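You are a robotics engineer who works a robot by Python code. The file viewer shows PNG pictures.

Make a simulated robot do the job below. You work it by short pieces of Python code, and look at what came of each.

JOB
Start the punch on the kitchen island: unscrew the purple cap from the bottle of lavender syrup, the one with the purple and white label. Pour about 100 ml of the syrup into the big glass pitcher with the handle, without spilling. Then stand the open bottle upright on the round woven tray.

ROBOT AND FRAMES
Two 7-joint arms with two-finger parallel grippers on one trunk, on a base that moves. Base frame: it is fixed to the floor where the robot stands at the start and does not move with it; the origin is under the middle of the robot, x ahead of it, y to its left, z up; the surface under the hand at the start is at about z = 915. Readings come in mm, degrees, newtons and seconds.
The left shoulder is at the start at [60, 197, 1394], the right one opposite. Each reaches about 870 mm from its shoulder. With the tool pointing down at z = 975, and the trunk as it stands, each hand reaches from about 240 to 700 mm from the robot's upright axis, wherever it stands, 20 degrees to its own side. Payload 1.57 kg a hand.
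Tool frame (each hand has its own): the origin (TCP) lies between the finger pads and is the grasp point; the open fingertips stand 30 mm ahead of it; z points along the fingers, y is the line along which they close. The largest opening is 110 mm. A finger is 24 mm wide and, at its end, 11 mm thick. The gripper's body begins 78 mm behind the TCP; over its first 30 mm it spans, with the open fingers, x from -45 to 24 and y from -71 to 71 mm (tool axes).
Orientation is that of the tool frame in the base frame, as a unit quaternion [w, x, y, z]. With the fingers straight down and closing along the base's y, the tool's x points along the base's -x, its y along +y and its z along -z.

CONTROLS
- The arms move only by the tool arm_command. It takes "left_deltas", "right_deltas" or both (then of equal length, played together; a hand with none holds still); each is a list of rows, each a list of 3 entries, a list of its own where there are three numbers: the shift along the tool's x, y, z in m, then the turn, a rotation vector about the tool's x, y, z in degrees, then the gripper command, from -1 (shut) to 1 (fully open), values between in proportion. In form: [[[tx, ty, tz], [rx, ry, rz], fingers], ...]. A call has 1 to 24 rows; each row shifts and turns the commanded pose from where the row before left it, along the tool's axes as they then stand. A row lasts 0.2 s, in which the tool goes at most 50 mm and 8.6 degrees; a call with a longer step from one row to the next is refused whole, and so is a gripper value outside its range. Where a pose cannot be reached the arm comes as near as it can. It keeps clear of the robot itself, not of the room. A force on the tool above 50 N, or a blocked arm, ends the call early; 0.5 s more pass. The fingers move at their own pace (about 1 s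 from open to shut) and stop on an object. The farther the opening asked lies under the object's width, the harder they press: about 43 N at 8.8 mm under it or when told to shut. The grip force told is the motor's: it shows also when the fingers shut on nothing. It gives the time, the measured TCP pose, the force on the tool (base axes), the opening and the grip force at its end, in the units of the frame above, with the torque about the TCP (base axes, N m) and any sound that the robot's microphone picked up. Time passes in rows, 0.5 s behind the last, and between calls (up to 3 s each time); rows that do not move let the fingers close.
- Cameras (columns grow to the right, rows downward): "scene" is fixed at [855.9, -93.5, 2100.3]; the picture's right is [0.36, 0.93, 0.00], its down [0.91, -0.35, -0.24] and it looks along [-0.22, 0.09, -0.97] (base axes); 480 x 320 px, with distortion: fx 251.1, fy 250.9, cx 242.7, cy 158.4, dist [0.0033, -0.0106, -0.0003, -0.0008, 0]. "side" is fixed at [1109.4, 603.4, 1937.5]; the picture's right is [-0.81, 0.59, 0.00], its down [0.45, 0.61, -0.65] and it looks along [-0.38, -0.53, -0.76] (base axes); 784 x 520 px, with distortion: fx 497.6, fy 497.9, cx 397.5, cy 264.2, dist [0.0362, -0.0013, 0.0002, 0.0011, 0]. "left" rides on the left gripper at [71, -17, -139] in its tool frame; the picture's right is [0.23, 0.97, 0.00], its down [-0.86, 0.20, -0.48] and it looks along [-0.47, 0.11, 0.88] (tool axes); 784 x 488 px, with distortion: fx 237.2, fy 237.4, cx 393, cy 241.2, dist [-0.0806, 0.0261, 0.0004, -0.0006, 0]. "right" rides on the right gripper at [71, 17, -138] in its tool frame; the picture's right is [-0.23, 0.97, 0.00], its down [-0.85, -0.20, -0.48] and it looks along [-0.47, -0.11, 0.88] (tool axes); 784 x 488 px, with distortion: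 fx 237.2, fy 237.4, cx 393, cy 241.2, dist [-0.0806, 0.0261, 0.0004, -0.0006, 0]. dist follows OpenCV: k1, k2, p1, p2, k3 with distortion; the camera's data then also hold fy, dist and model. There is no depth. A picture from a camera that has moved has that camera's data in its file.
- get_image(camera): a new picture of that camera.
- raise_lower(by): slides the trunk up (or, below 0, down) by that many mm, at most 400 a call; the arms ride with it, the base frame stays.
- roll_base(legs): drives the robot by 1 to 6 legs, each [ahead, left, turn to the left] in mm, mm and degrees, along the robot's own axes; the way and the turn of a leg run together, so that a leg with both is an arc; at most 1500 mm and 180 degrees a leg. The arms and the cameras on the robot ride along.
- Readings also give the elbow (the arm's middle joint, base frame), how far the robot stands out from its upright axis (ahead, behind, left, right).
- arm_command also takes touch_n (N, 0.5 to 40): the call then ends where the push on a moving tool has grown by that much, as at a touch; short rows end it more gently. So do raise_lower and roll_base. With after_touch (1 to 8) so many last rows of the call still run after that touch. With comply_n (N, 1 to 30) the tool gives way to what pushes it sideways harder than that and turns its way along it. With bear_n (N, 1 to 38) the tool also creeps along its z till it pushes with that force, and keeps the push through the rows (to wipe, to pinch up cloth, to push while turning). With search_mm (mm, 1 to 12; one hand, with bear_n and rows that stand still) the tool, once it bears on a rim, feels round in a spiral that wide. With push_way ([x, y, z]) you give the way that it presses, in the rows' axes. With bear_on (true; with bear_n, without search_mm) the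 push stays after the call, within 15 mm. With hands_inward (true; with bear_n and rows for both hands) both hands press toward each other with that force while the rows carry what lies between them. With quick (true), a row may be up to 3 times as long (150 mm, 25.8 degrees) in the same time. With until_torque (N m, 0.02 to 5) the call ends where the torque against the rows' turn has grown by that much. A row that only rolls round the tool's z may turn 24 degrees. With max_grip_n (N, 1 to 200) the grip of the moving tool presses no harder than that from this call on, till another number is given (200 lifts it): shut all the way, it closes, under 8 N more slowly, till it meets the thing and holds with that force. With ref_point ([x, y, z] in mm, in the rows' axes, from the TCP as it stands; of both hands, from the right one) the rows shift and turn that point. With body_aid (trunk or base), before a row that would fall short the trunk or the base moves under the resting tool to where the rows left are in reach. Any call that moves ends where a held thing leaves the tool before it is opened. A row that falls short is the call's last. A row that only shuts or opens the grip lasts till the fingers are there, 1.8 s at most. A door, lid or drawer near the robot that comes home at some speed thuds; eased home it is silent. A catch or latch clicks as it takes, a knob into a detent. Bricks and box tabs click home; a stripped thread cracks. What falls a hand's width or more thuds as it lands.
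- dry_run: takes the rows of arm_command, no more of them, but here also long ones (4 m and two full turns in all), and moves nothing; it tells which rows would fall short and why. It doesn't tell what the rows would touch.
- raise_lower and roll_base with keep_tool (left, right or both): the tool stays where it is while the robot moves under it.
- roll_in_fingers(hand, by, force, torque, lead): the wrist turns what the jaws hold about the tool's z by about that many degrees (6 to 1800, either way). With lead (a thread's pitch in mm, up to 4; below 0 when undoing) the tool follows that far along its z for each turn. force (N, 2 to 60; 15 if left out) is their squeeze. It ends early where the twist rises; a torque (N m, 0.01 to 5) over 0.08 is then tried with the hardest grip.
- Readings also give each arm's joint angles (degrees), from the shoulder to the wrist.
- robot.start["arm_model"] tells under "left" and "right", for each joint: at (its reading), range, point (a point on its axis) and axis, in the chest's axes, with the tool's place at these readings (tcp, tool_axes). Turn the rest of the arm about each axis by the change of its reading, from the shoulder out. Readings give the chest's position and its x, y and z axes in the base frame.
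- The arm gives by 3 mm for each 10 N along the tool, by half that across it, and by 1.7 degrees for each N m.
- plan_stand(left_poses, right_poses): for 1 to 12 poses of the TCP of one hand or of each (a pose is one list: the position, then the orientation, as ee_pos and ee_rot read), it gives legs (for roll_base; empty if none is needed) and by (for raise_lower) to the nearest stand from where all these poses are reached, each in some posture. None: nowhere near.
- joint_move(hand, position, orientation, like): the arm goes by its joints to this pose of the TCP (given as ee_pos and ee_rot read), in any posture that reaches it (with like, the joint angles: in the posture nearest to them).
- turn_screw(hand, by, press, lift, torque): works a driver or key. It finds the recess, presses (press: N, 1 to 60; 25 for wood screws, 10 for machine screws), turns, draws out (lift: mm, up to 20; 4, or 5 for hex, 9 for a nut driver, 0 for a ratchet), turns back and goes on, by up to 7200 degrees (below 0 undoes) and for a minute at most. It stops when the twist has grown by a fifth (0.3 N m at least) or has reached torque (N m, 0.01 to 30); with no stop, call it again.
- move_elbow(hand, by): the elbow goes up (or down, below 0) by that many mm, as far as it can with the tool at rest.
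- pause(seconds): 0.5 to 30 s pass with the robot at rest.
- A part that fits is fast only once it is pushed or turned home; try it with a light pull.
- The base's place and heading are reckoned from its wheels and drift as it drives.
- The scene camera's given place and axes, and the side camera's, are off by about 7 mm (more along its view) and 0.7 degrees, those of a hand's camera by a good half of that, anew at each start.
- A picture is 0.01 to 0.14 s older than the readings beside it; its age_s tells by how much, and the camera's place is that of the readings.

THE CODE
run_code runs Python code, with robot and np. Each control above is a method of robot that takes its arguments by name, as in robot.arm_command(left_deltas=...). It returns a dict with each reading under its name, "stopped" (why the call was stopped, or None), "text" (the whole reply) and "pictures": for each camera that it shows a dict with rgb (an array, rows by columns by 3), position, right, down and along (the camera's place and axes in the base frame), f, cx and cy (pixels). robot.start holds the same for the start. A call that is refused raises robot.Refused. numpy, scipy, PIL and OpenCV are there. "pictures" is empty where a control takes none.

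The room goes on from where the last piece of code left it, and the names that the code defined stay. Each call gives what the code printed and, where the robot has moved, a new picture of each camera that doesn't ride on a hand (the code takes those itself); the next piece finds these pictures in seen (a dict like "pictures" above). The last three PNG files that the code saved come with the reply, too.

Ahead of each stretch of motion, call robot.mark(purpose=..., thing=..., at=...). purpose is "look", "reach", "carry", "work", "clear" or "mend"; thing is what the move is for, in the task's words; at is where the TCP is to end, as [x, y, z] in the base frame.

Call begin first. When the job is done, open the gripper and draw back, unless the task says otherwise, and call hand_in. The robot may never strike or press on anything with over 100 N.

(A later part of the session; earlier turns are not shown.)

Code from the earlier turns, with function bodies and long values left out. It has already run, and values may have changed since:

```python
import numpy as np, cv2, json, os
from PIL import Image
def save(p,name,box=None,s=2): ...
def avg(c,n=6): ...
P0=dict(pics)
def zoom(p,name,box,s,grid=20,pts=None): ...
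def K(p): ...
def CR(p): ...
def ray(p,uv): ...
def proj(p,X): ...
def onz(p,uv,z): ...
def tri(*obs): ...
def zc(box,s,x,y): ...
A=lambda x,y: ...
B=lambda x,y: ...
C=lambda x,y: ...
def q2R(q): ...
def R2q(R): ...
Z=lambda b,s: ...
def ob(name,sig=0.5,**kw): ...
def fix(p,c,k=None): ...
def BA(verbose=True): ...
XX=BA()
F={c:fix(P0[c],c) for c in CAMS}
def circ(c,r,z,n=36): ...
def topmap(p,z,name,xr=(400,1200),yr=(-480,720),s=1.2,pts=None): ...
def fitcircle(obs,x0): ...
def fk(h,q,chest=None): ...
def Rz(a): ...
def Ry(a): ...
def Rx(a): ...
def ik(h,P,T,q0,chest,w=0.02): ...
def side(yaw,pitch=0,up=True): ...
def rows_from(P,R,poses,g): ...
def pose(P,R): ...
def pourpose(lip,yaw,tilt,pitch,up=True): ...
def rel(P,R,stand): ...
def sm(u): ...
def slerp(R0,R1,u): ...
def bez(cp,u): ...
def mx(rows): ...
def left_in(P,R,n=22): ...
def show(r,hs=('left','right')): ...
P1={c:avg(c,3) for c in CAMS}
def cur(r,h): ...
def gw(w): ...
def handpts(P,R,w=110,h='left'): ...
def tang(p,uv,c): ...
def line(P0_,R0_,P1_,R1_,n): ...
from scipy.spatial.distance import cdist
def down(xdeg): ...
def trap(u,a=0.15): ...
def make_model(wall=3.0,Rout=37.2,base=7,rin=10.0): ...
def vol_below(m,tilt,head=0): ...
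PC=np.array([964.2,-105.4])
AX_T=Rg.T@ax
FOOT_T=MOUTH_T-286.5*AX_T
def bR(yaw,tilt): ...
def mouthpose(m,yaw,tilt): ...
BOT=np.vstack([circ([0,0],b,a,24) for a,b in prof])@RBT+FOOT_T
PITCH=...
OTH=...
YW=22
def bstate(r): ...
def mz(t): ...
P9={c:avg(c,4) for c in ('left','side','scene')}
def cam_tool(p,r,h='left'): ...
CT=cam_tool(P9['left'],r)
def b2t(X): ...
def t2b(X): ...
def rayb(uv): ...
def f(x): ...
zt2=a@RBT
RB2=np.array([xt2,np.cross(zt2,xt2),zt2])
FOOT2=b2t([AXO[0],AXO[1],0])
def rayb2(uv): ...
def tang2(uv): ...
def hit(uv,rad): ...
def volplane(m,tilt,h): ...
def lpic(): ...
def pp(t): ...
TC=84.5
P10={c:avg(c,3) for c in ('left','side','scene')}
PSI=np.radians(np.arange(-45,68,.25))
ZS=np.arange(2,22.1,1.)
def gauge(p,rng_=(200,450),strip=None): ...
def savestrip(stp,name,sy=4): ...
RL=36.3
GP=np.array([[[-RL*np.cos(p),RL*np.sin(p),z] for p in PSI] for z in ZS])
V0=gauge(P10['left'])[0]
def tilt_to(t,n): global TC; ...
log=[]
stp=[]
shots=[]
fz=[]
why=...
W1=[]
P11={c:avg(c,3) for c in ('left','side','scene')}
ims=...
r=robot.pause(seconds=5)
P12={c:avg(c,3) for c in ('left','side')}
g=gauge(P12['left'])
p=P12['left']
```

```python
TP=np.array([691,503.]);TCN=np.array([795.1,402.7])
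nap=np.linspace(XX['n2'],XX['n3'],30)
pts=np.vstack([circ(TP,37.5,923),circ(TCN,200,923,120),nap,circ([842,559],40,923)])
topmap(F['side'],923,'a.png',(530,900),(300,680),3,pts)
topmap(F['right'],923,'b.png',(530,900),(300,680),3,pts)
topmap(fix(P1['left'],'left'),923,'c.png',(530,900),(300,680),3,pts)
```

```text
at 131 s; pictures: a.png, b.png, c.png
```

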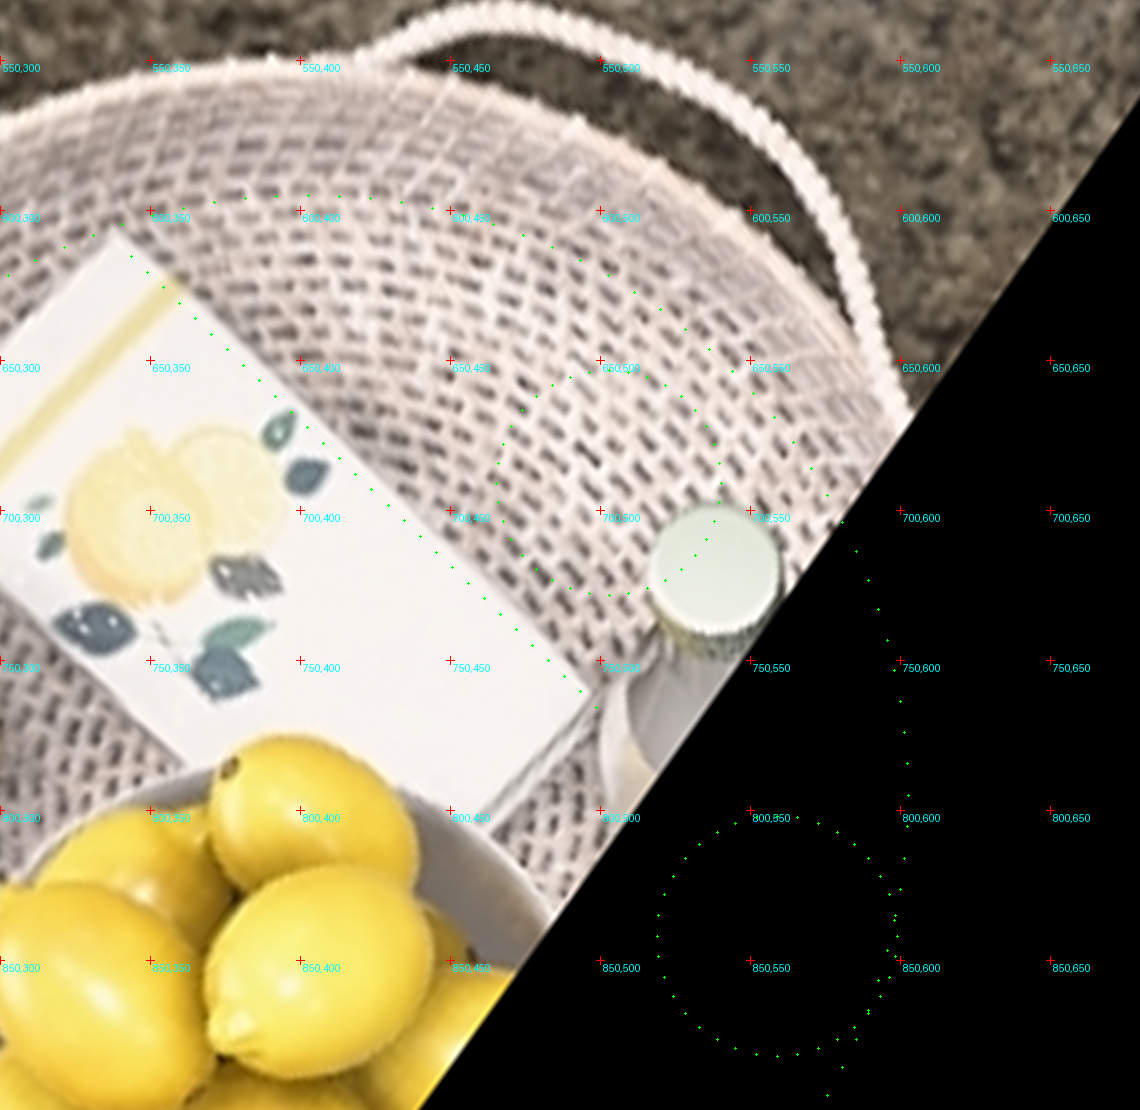

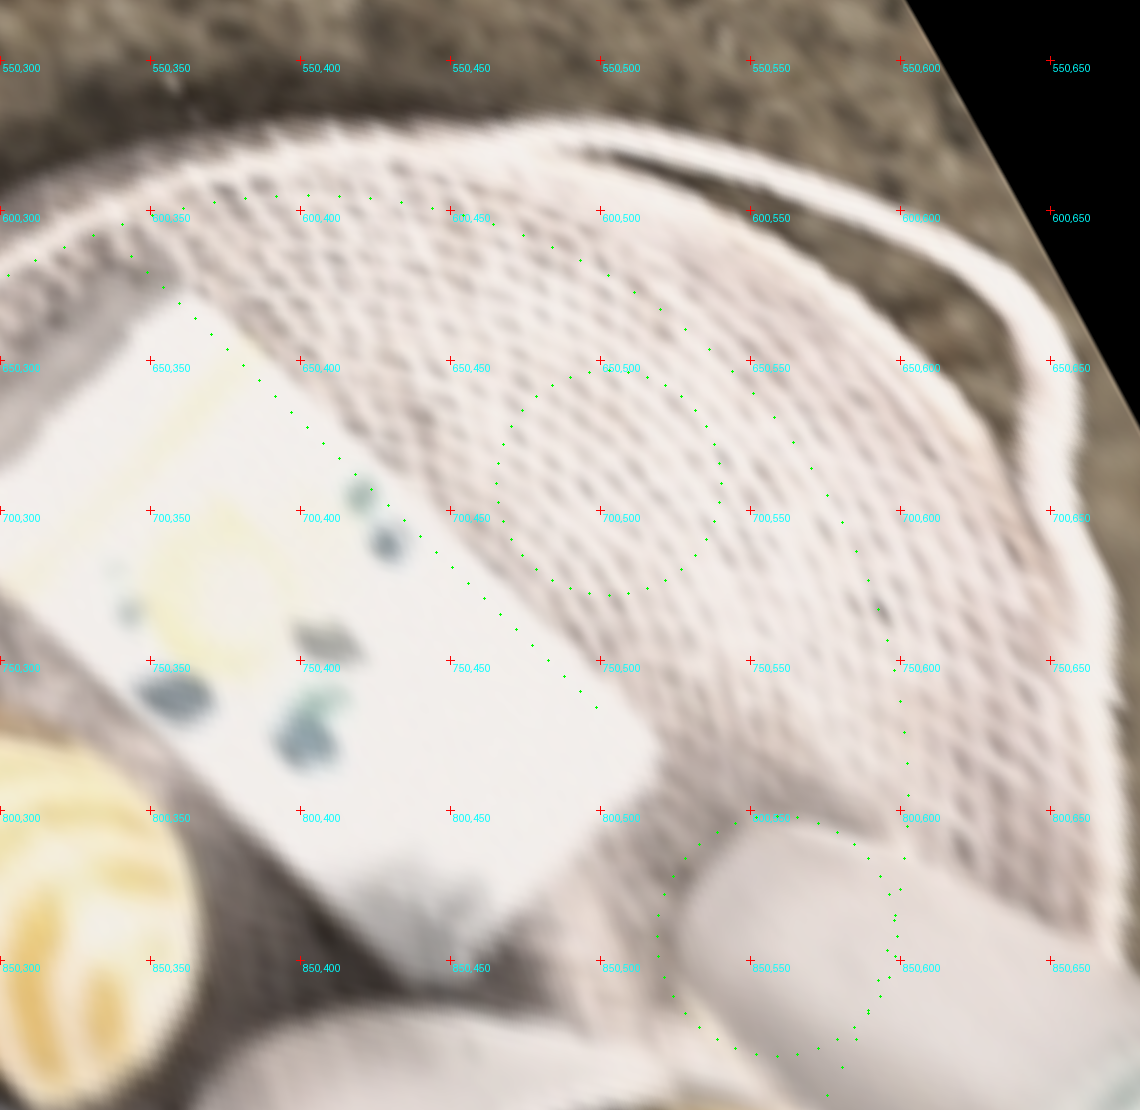

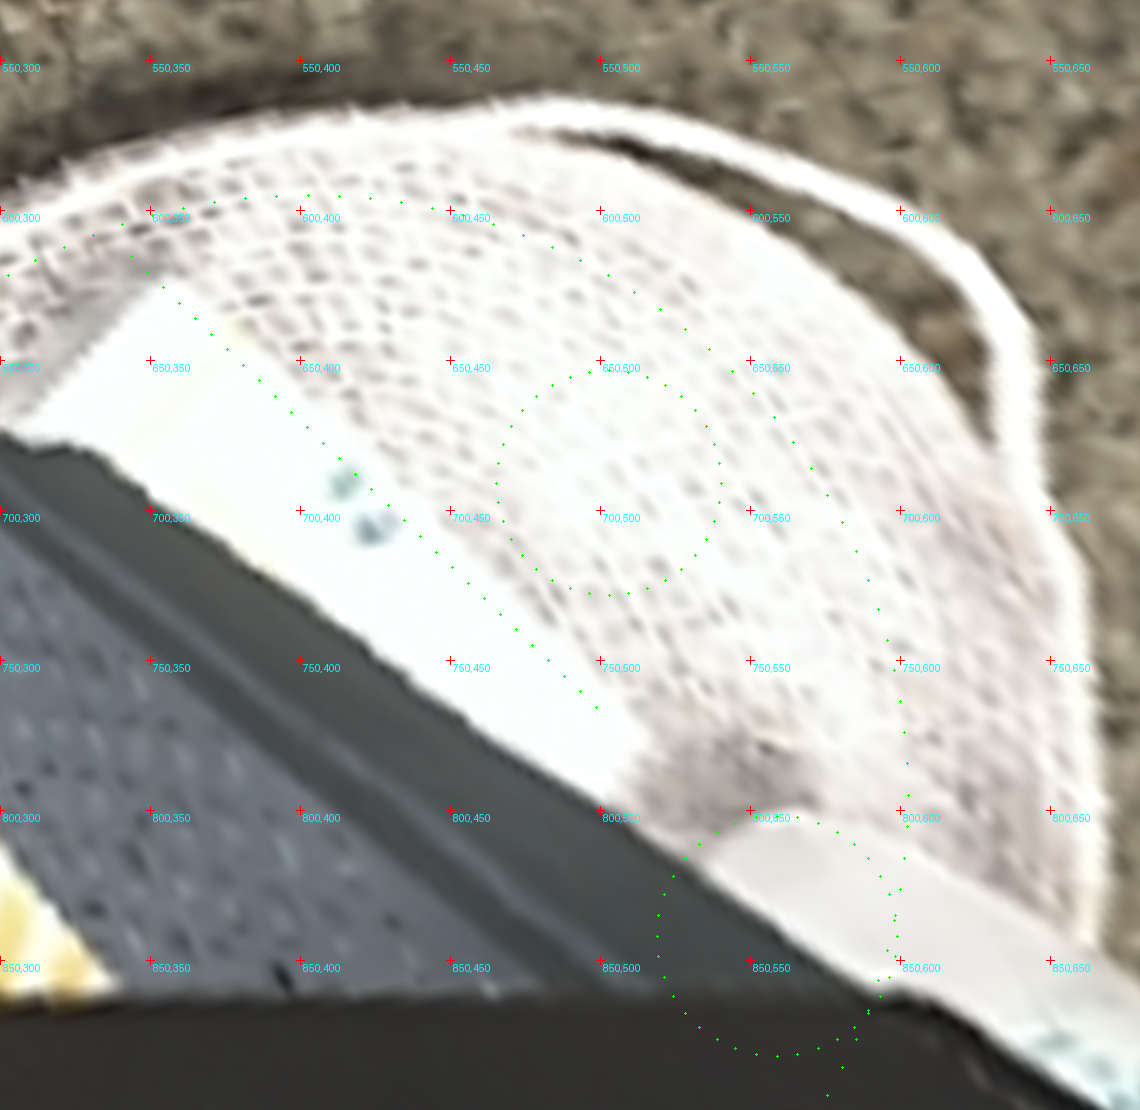

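```python
zt=(AX_T+zt2);zt/=np.linalg.norm(zt);xt=np.array([0,0,1.])-zt*zt[2];xt/=np.linalg.norm(xt);RB3=np.array([xt,np.cross(zt,xt),zt]);print(AX_T,zt2,zt)
def bR3(yaw,tilt): return Rz(yaw)@Rx(tilt)@RB3
FOOT3=(FOOT_T+FOOT2)/2
TP=np.array([690,500.]);TY=40
Re=bR3(TY,0);Pe=np.array([*TP,945])-Re@FOOT3
Pl,Rl=cur(r,'left');E=bR3(YW,84.5).T@Rl
OB2=np.vstack([OTH,circ([842,559],40,1100),circ([842,559],40,1040),circ([842,559],40,1160),circ([842,559],18,1242),np.linspace(XX['n2'],XX['n3'],30)+[0,0,3],np.linspace(XX['n1'],XX['n2'],20)+[0,0,3],
  [[564,432,959],[560,461,975],[567,488,985],[577,518,987],[599,548,989],[613,569,980],[639,584,971]]])
n=24;ps=[]
for i in range(1,n+1):
    u=i/n;s=sm(u)
    P=bez([Pl,Pl+[-25,15,12],[740,200,1150],[*Pe[:2],1150],[*Pe[:2],1125],Pe],s)
    ps.append((P,bR3(YW+(TY-YW)*trap((u-.15)/.7,.3),84.5*(1-trap(u/.66,.28)))@slerp(E,np.eye(3),s)))
for P,R in ps[::2]+ps[-1:]:
    Bp=BOT@R.T+P;print(P,round(Bp[:,2].min()),round(cdist(Bp,PITCH).min()),round(cdist(Bp,OB2).min()),round(cdist(handpts(P,R,74),np.vstack([PITCH,OB2])).min()))
lrows=rows_from(Pl,Rl,ps,-1);d=robot.dry_run(left_deltas=lrows)['text'];print(mx(lrows),d)
cl=min(min(cdist(np.vstack([BOT@R.T+P,handpts(P,R,74)]),np.vstack([PITCH,OB2])).min() for P,R in ps),99)
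if d.startswith('every') and cl>13 and mx(lrows)[0]<50 and mx(lrows)[1]<8.6:
    robot.mark(purpose='carry',thing='open bottle to the round woven tray',at=[float(Pe[0]),float(Pe[1]),1043.])
    r=robot.arm_command(left_deltas=lrows); show(r,['left']); P,R=cur(r,'left');print('foot',P+R@FOOT3,'axis',R@zt*57.3)
    P13={c:avg(c,3) for c in ('left','side','scene')}
    save(P13['left'],'a.png');zoom(P13['side'],'b.png',(430,300,720,520),5,20)
```

```text
[-0.98 -0.01 -0.21] [-0.98 -0.   -0.21] [-0.98 -0.01 -0.21]
[ 902.04   52.91 1140.4 ] 1092 17 131 74
[ 895.4    57.92 1142.43] 1080 34 120 78
[ 877.15   75.99 1145.25] 1060 73 98 95
[ 844.68  117.7  1147.52] 1041 138 70 140
[ 802.41  187.63 1148.12] 1028 221 55 136
[ 759.7   277.55 1145.97] 1020 323 45 104
[ 725.44  367.96 1139.83] 1016 416 66 76
[ 703.72  438.41 1128.79] 1008 482 64 69
[ 693.25  479.22 1113.04] 992 522 49 73
[ 689.74  495.2  1094.66] 974 537 34 78
[ 689.08  498.61 1077.64] 957 540 23 63
[ 689.04  498.83 1066.98] 946 540 20 53
[ 689.04  498.83 1065.48] 945 540 20 51
(np.float64(50.875230995297926), np.float64(7.56822615171237)) every row is in reach
at 131 s; pictures: scene, side
```

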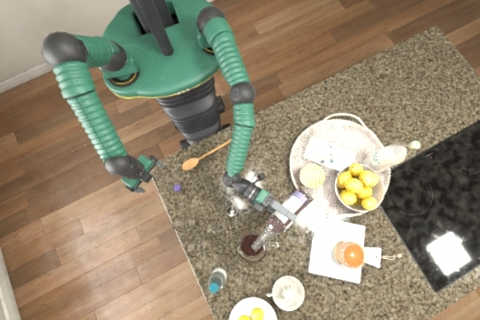

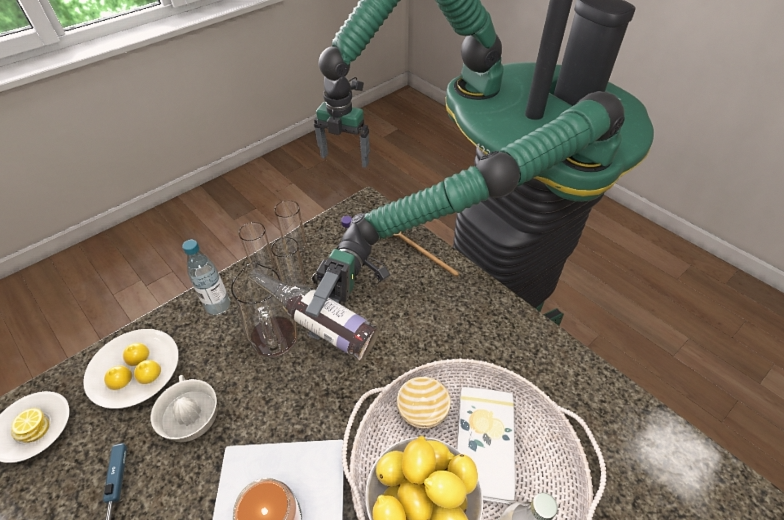

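```python
Pe=np.array([*TP,948])-Re@FOOT3
cpn=[Pl,Pl+[-20,10,25],[740,200,1150],[*Pe[:2],1150],[*Pe[:2],1125],Pe]
cv=np.array([bez(cpn,u) for u in np.linspace(0,1,400)]);sl=np.r_[0,np.cumsum(np.linalg.norm(np.diff(cv,axis=0),axis=1))]
ps=[]
for i in range(1,n+1):
    u=i/n;s=sm(max(0,(u-.06)/.94));P=np.array([np.interp(s*sl[-1],sl,cv[:,k]) for k in range(3)])
    ps.append((P,bR3(YW+(TY-YW)*trap((u-.15)/.7,.3),84.5*(1-trap(u/.64,.26)))@slerp(E,np.eye(3),s)))
lrows=rows_from(Pl,Rl,ps,-1);d=robot.dry_run(left_deltas=lrows)['text']
cls=[round(cdist(np.vstack([BOT@R.T+P,handpts(P,R,74)]),np.vstack([PITCH,OB2])).min()) for P,R in ps];print(mx(lrows),d,cls)
if d.startswith('every') and min(cls)>13 and mx(lrows)[0]<50 and mx(lrows)[1]<8.6:
    robot.mark(purpose='carry',thing='open bottle to the round woven tray',at=[float(Pe[0]),float(Pe[1]),1043.])
    r=robot.arm_command(left_deltas=lrows); show(r,['left']); P,R=cur(r,'left');print('foot',P+R@FOOT3,'axis',R@zt*57.3)
    P13={c:avg(c,3) for c in ('left','side','scene')}
    save(P13['left'],'a.png');zoom(P13['side'],'b.png',(430,300,720,520),5,20,pts=proj(F['side'],circ(TP,37.5,923)))
```

```text
(np.float64(35.90252817728045), np.float64(7.59287822137771)) every row is in reach [17, 23, 36, 56, 80, 90, 77, 66, 57, 52, 52, 52, 50, 48, 51, 67, 68, 64, 56, 46, 34, 25, 21, 20]
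t 136.4 stopped None
left [689.4, 498.8, 1069.2] [0.591, -0.27, 0.73, 0.211] F [0.2, 0.6, -2.7] None T [0.06, -0.02, 0.0] w 73.3 g 42.3 q [81.5, 96.2, 67.3, 88.0, -10.1, -47.7, -69.5] elb [215.8, 353.5, 1244.6]
{"left joints allow a turn about the tool's z of": [270.0, -120.0], 'robot x, y, heading': [78.1, -141.9, -0.3], 'chest position': [81.6, -138.5, 1292.6]}
foot [690.63 499.51 948.71] axis [-0.13  0.22 57.3 ]
at 136 s; pictures: scene, side, a.png, b.png
```

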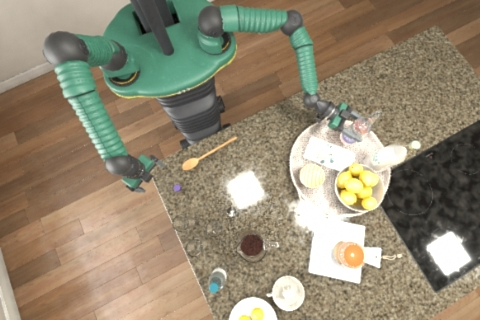

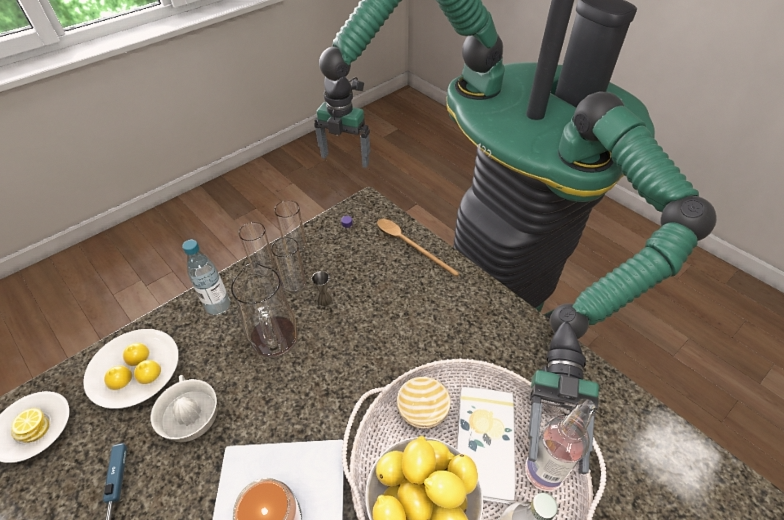

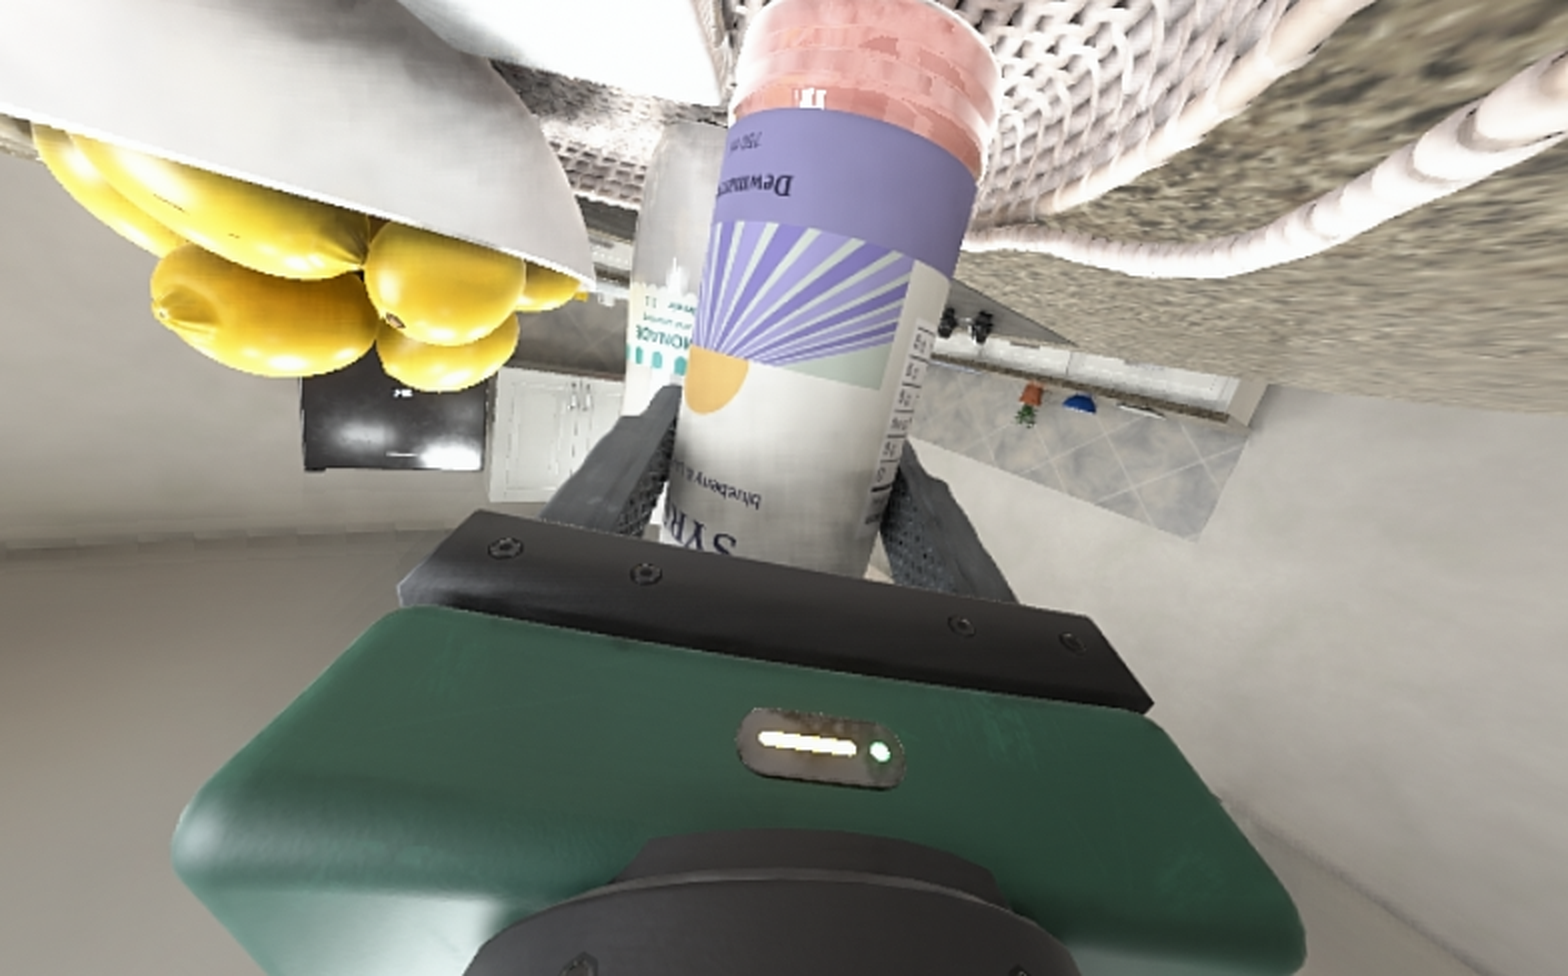

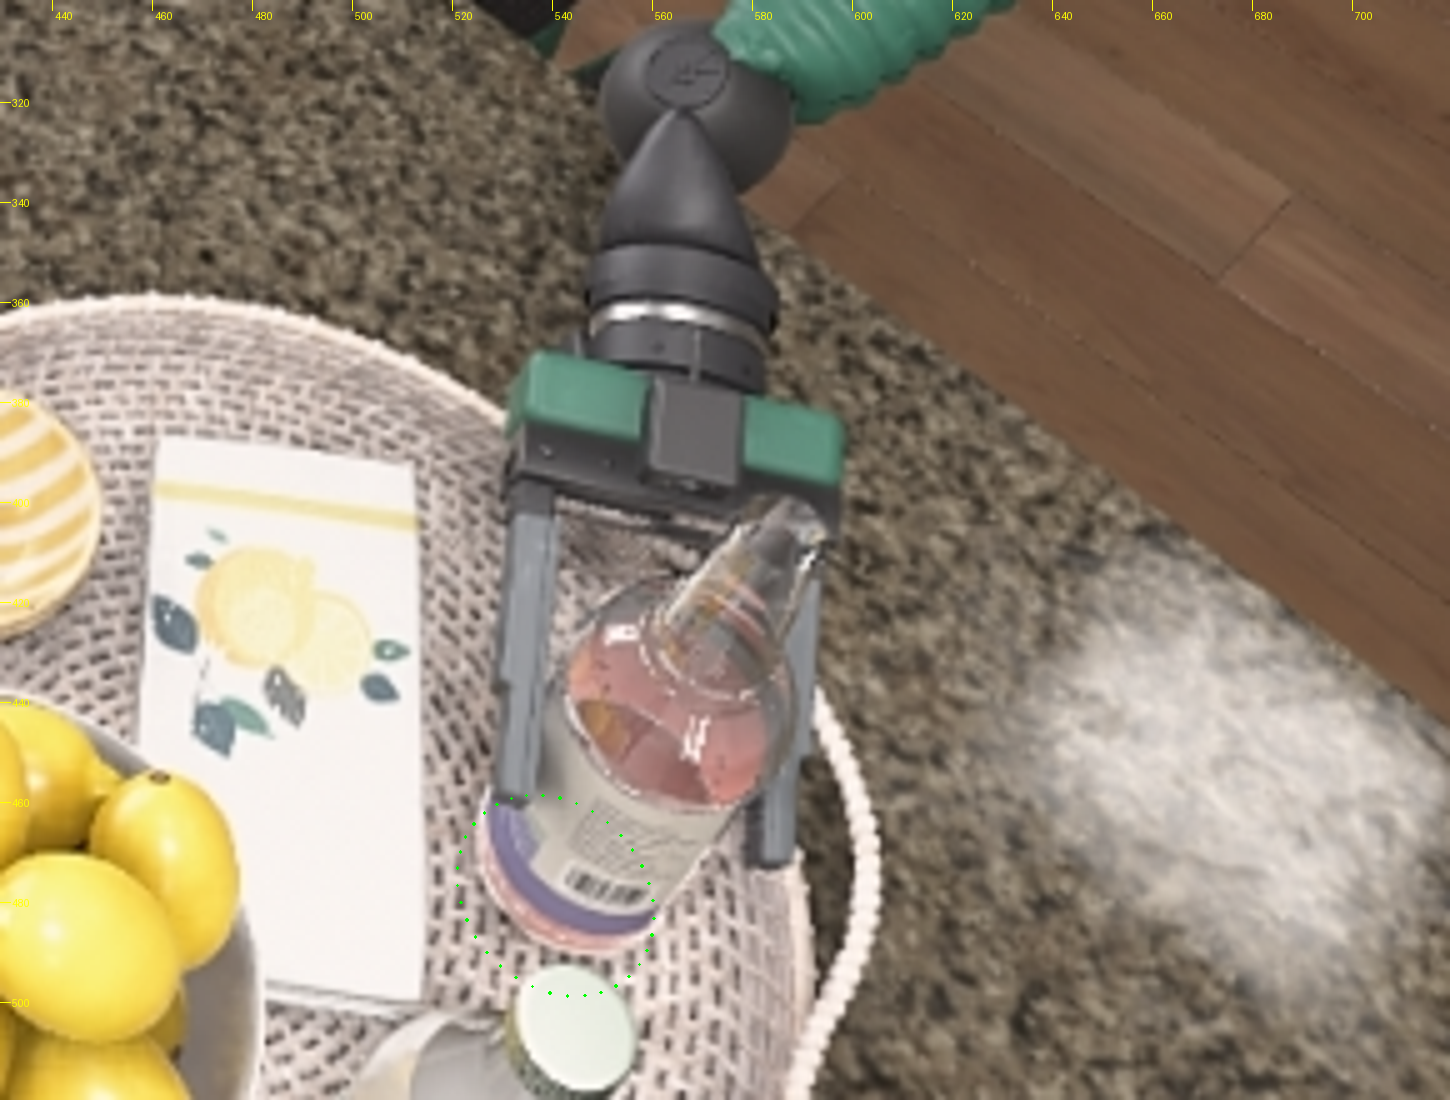

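```python
Pl,Rl=cur(r,'left')
dz=np.cumsum([4,5,5,4,3,2,1.5,1.5,1.5,1.5,1.5,1.5,1.5,1.5])
ps=[(Pl-[0,0,d_],Rl) for d_ in dz]
r=robot.arm_command(left_deltas=rows_from(Pl,Rl,ps,-1),touch_n=4); show(r,['left'])
r=robot.pause(seconds=.8);print(r['left_mean force'],r['left_wrist_torque']);P,R=cur(r,'left');print('foot',P+R@FOOT3,'axis',R@zt*57.3)
save(lpic(),'a.png')
```

```text
t 138.9 stopped stopped in row 10 (left hand): the force on the tool changed by as much as was asked; the commanded pose now lies on the row's line, as far along as the tool got
left [687.0, 497.6, 1044.9] [0.591, -0.27, 0.73, 0.212] F [1.6, -0.1, 0.2] None T [0.05, -0.03, 0.01] w 73.3 g 42.7 q [80.9, 99.5, 66.7, 85.4, -14.0, -47.2, -68.0] elb [218.3, 347.4, 1224.6]
{"left joints allow a turn about the tool's z of": [260.0, -110.0], 'robot x, y, heading': [78.1, -141.9, -0.3], 'chest position': [82.0, -140.5, 1291.6], 'stopped in row 10 (left hand)': "the force on the tool changed by as much as was asked; the commanded pose now lies on the row's line, as far along as the tool got"}
[0.53, -0.04, 0.86] [0.02, -0.02, -0.03]
foot [688.41 498.48 924.42] axis [-0.21  0.19 57.3 ]
at 140 s; pictures: scene, side, a.png
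```

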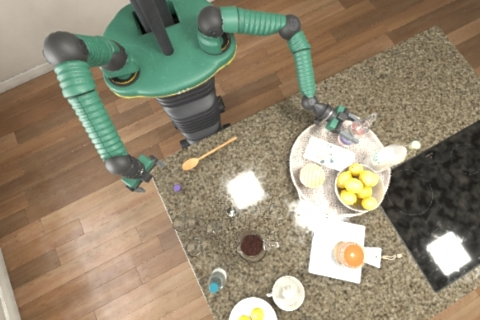

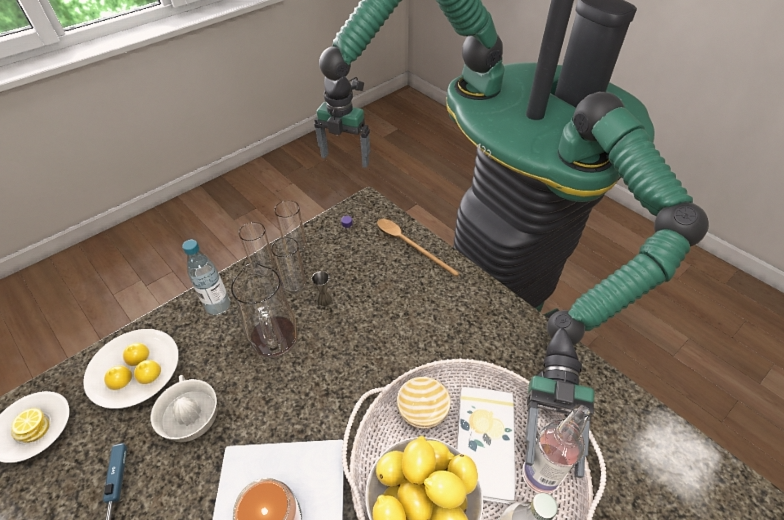

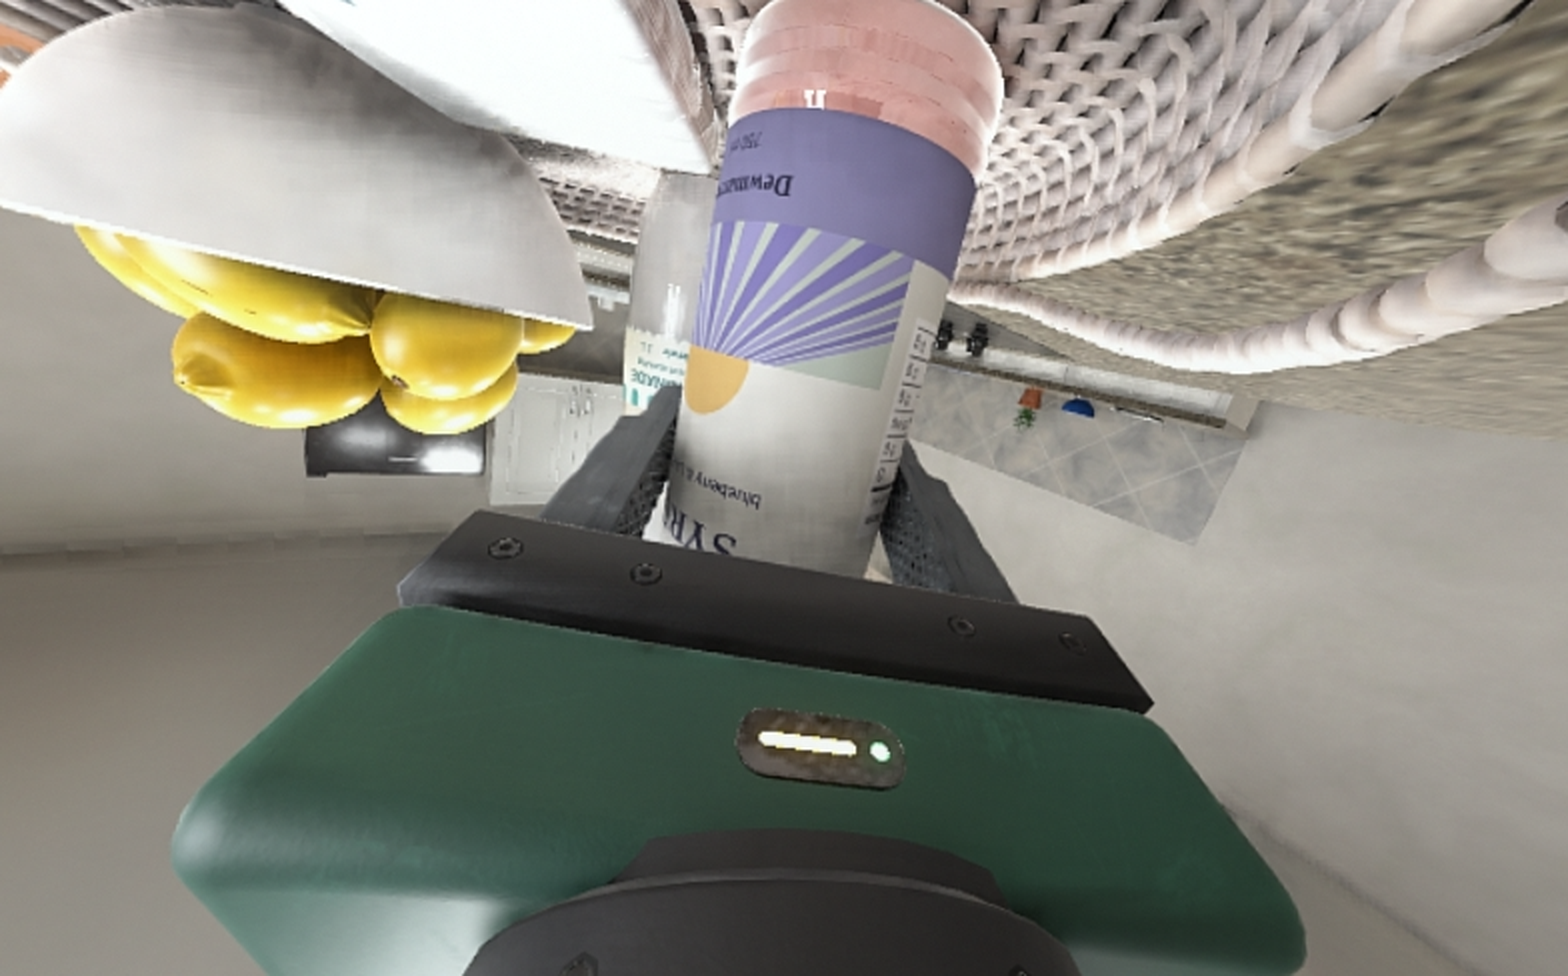

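```python
Pl,Rl=cur(r,'left')
end=Pl-Rl[:,2]*150+[0,0,20]
ps=[(Pl,Rl)]+line(Pl,Rl,end,Rl,9)
lrows=rows_from(Pl,Rl,ps,[gw(100)]+[1]*9);d=robot.dry_run(left_deltas=lrows)['text'];print(d)
if d.startswith('every'):
    robot.mark(purpose='clear',thing='open bottle on the round woven tray',at=list(map(float,end)))
    r=robot.arm_command(left_deltas=lrows); show(r)
    P14={c:avg(c,4) for c in ('left','side','scene')}
    l14=fix(P14['left'],'left')
    zoom(P14['left'],'a.png',(200,20,600,320),3.5,20,pts=proj(l14,np.vstack([circ([688.4,498.5],37,z) for z in(924,1075)])))
    a=[np.array(Image.fromarray(q['rgb']).crop((170,185,420,420)).resize((800,752),Image.BICUBIC)) for q in(P0['side'],P14['side'])]
    Image.fromarray(np.hstack(a)).save('b.png')
    A0=P0['side']['rgb'].astype(float);A1=P14['side']['rgb'].astype(float);A1*=np.median(A0[300:])/np.median(A1[300:])
    save(np.clip(abs(A0-A1)*4,0,255).astype(np.uint8),'c.png',s=1.8)
```

```text
every row is in reach
t 143.2 stopped None
left [577.5, 402.9, 1095.8] [0.59, -0.269, 0.731, 0.21] F [-0.2, 0.2, -0.4] None T [0.01, -0.03, -0.01] w 110.0 g 0.0 q [98.0, 92.4, 63.8, 124.6, -12.2, -67.6, -72.8] elb [128.3, 369.0, 1263.5]
right [576.0, -376.9, 1129.7] [0.001, -0.292, 0.956, 0.002] F [-0.3, 0.2, 0.3] None T [0.01, -0.02, -0.01] w 109.8 g 0.1 q [7.3, 28.3, 2.7, 102.5, -1.2, 49.2, -38.3] elb [314.0, -358.0, 1548.9]
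{"left joints allow a turn about the tool's z of": [250.0, -100.0], 'robot x, y, heading': [78.1, -141.9, -0.3], 'chest position': [81.6, -140.5, 1291.7]}
at 143 s; pictures: scene, side, a.png, b.png, c.png
```

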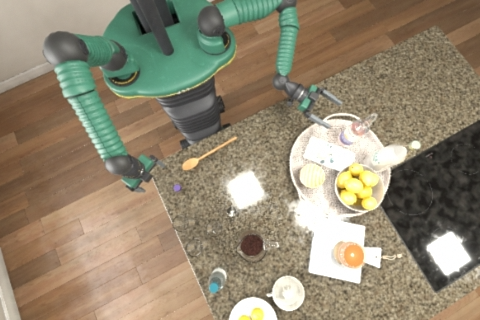

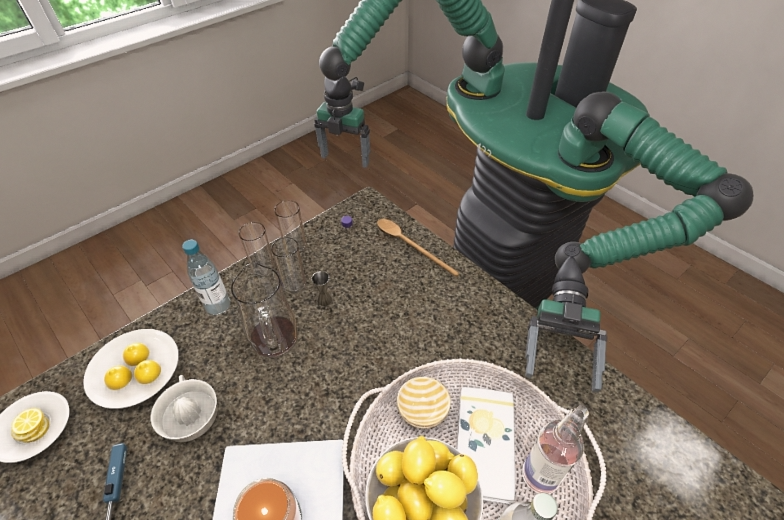

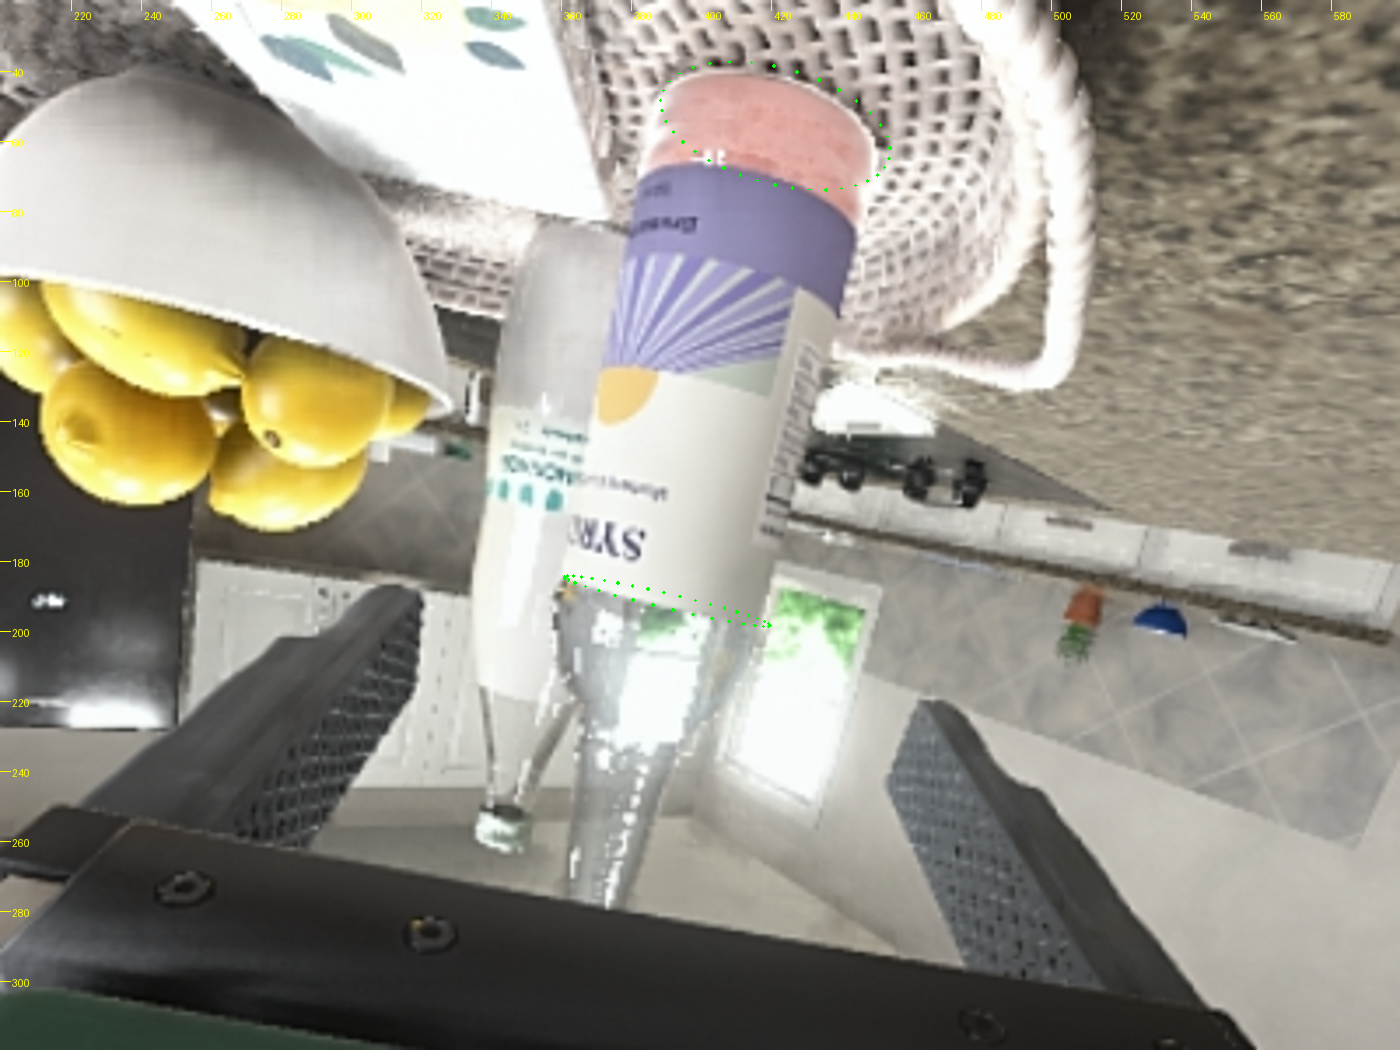

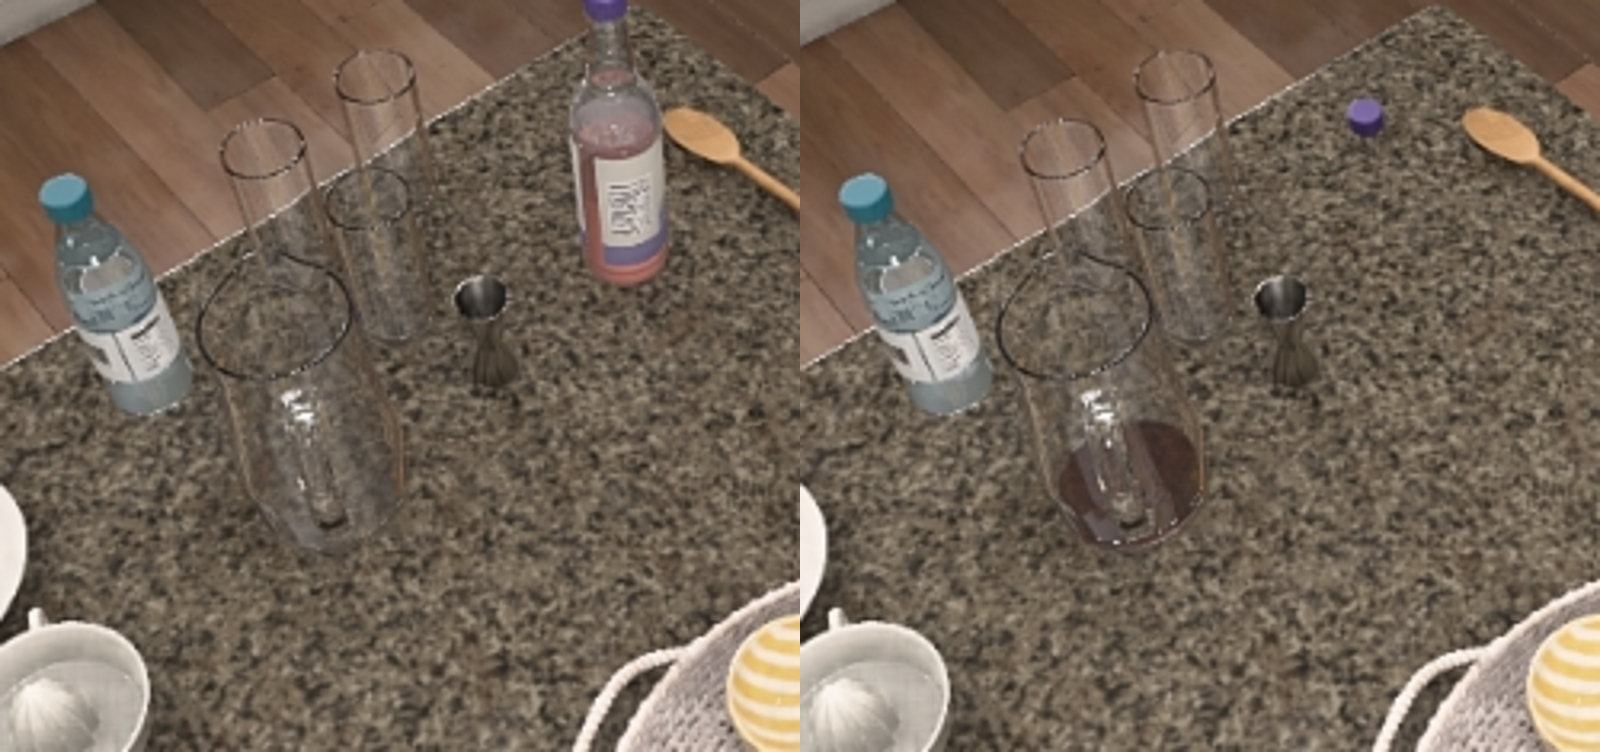

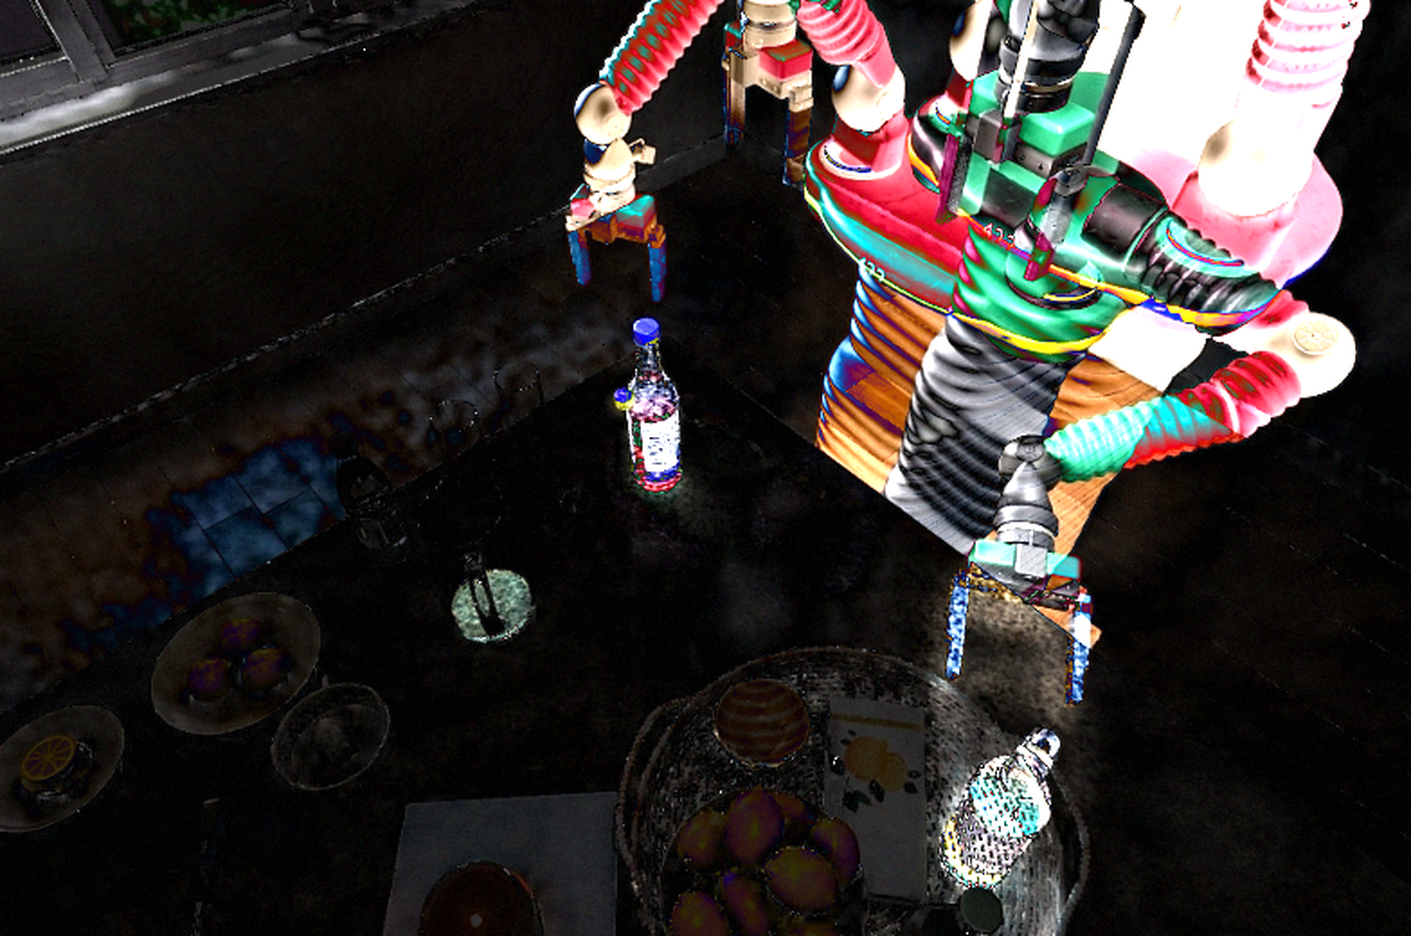

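Request:
hand_in()

```text
Handed in.
```

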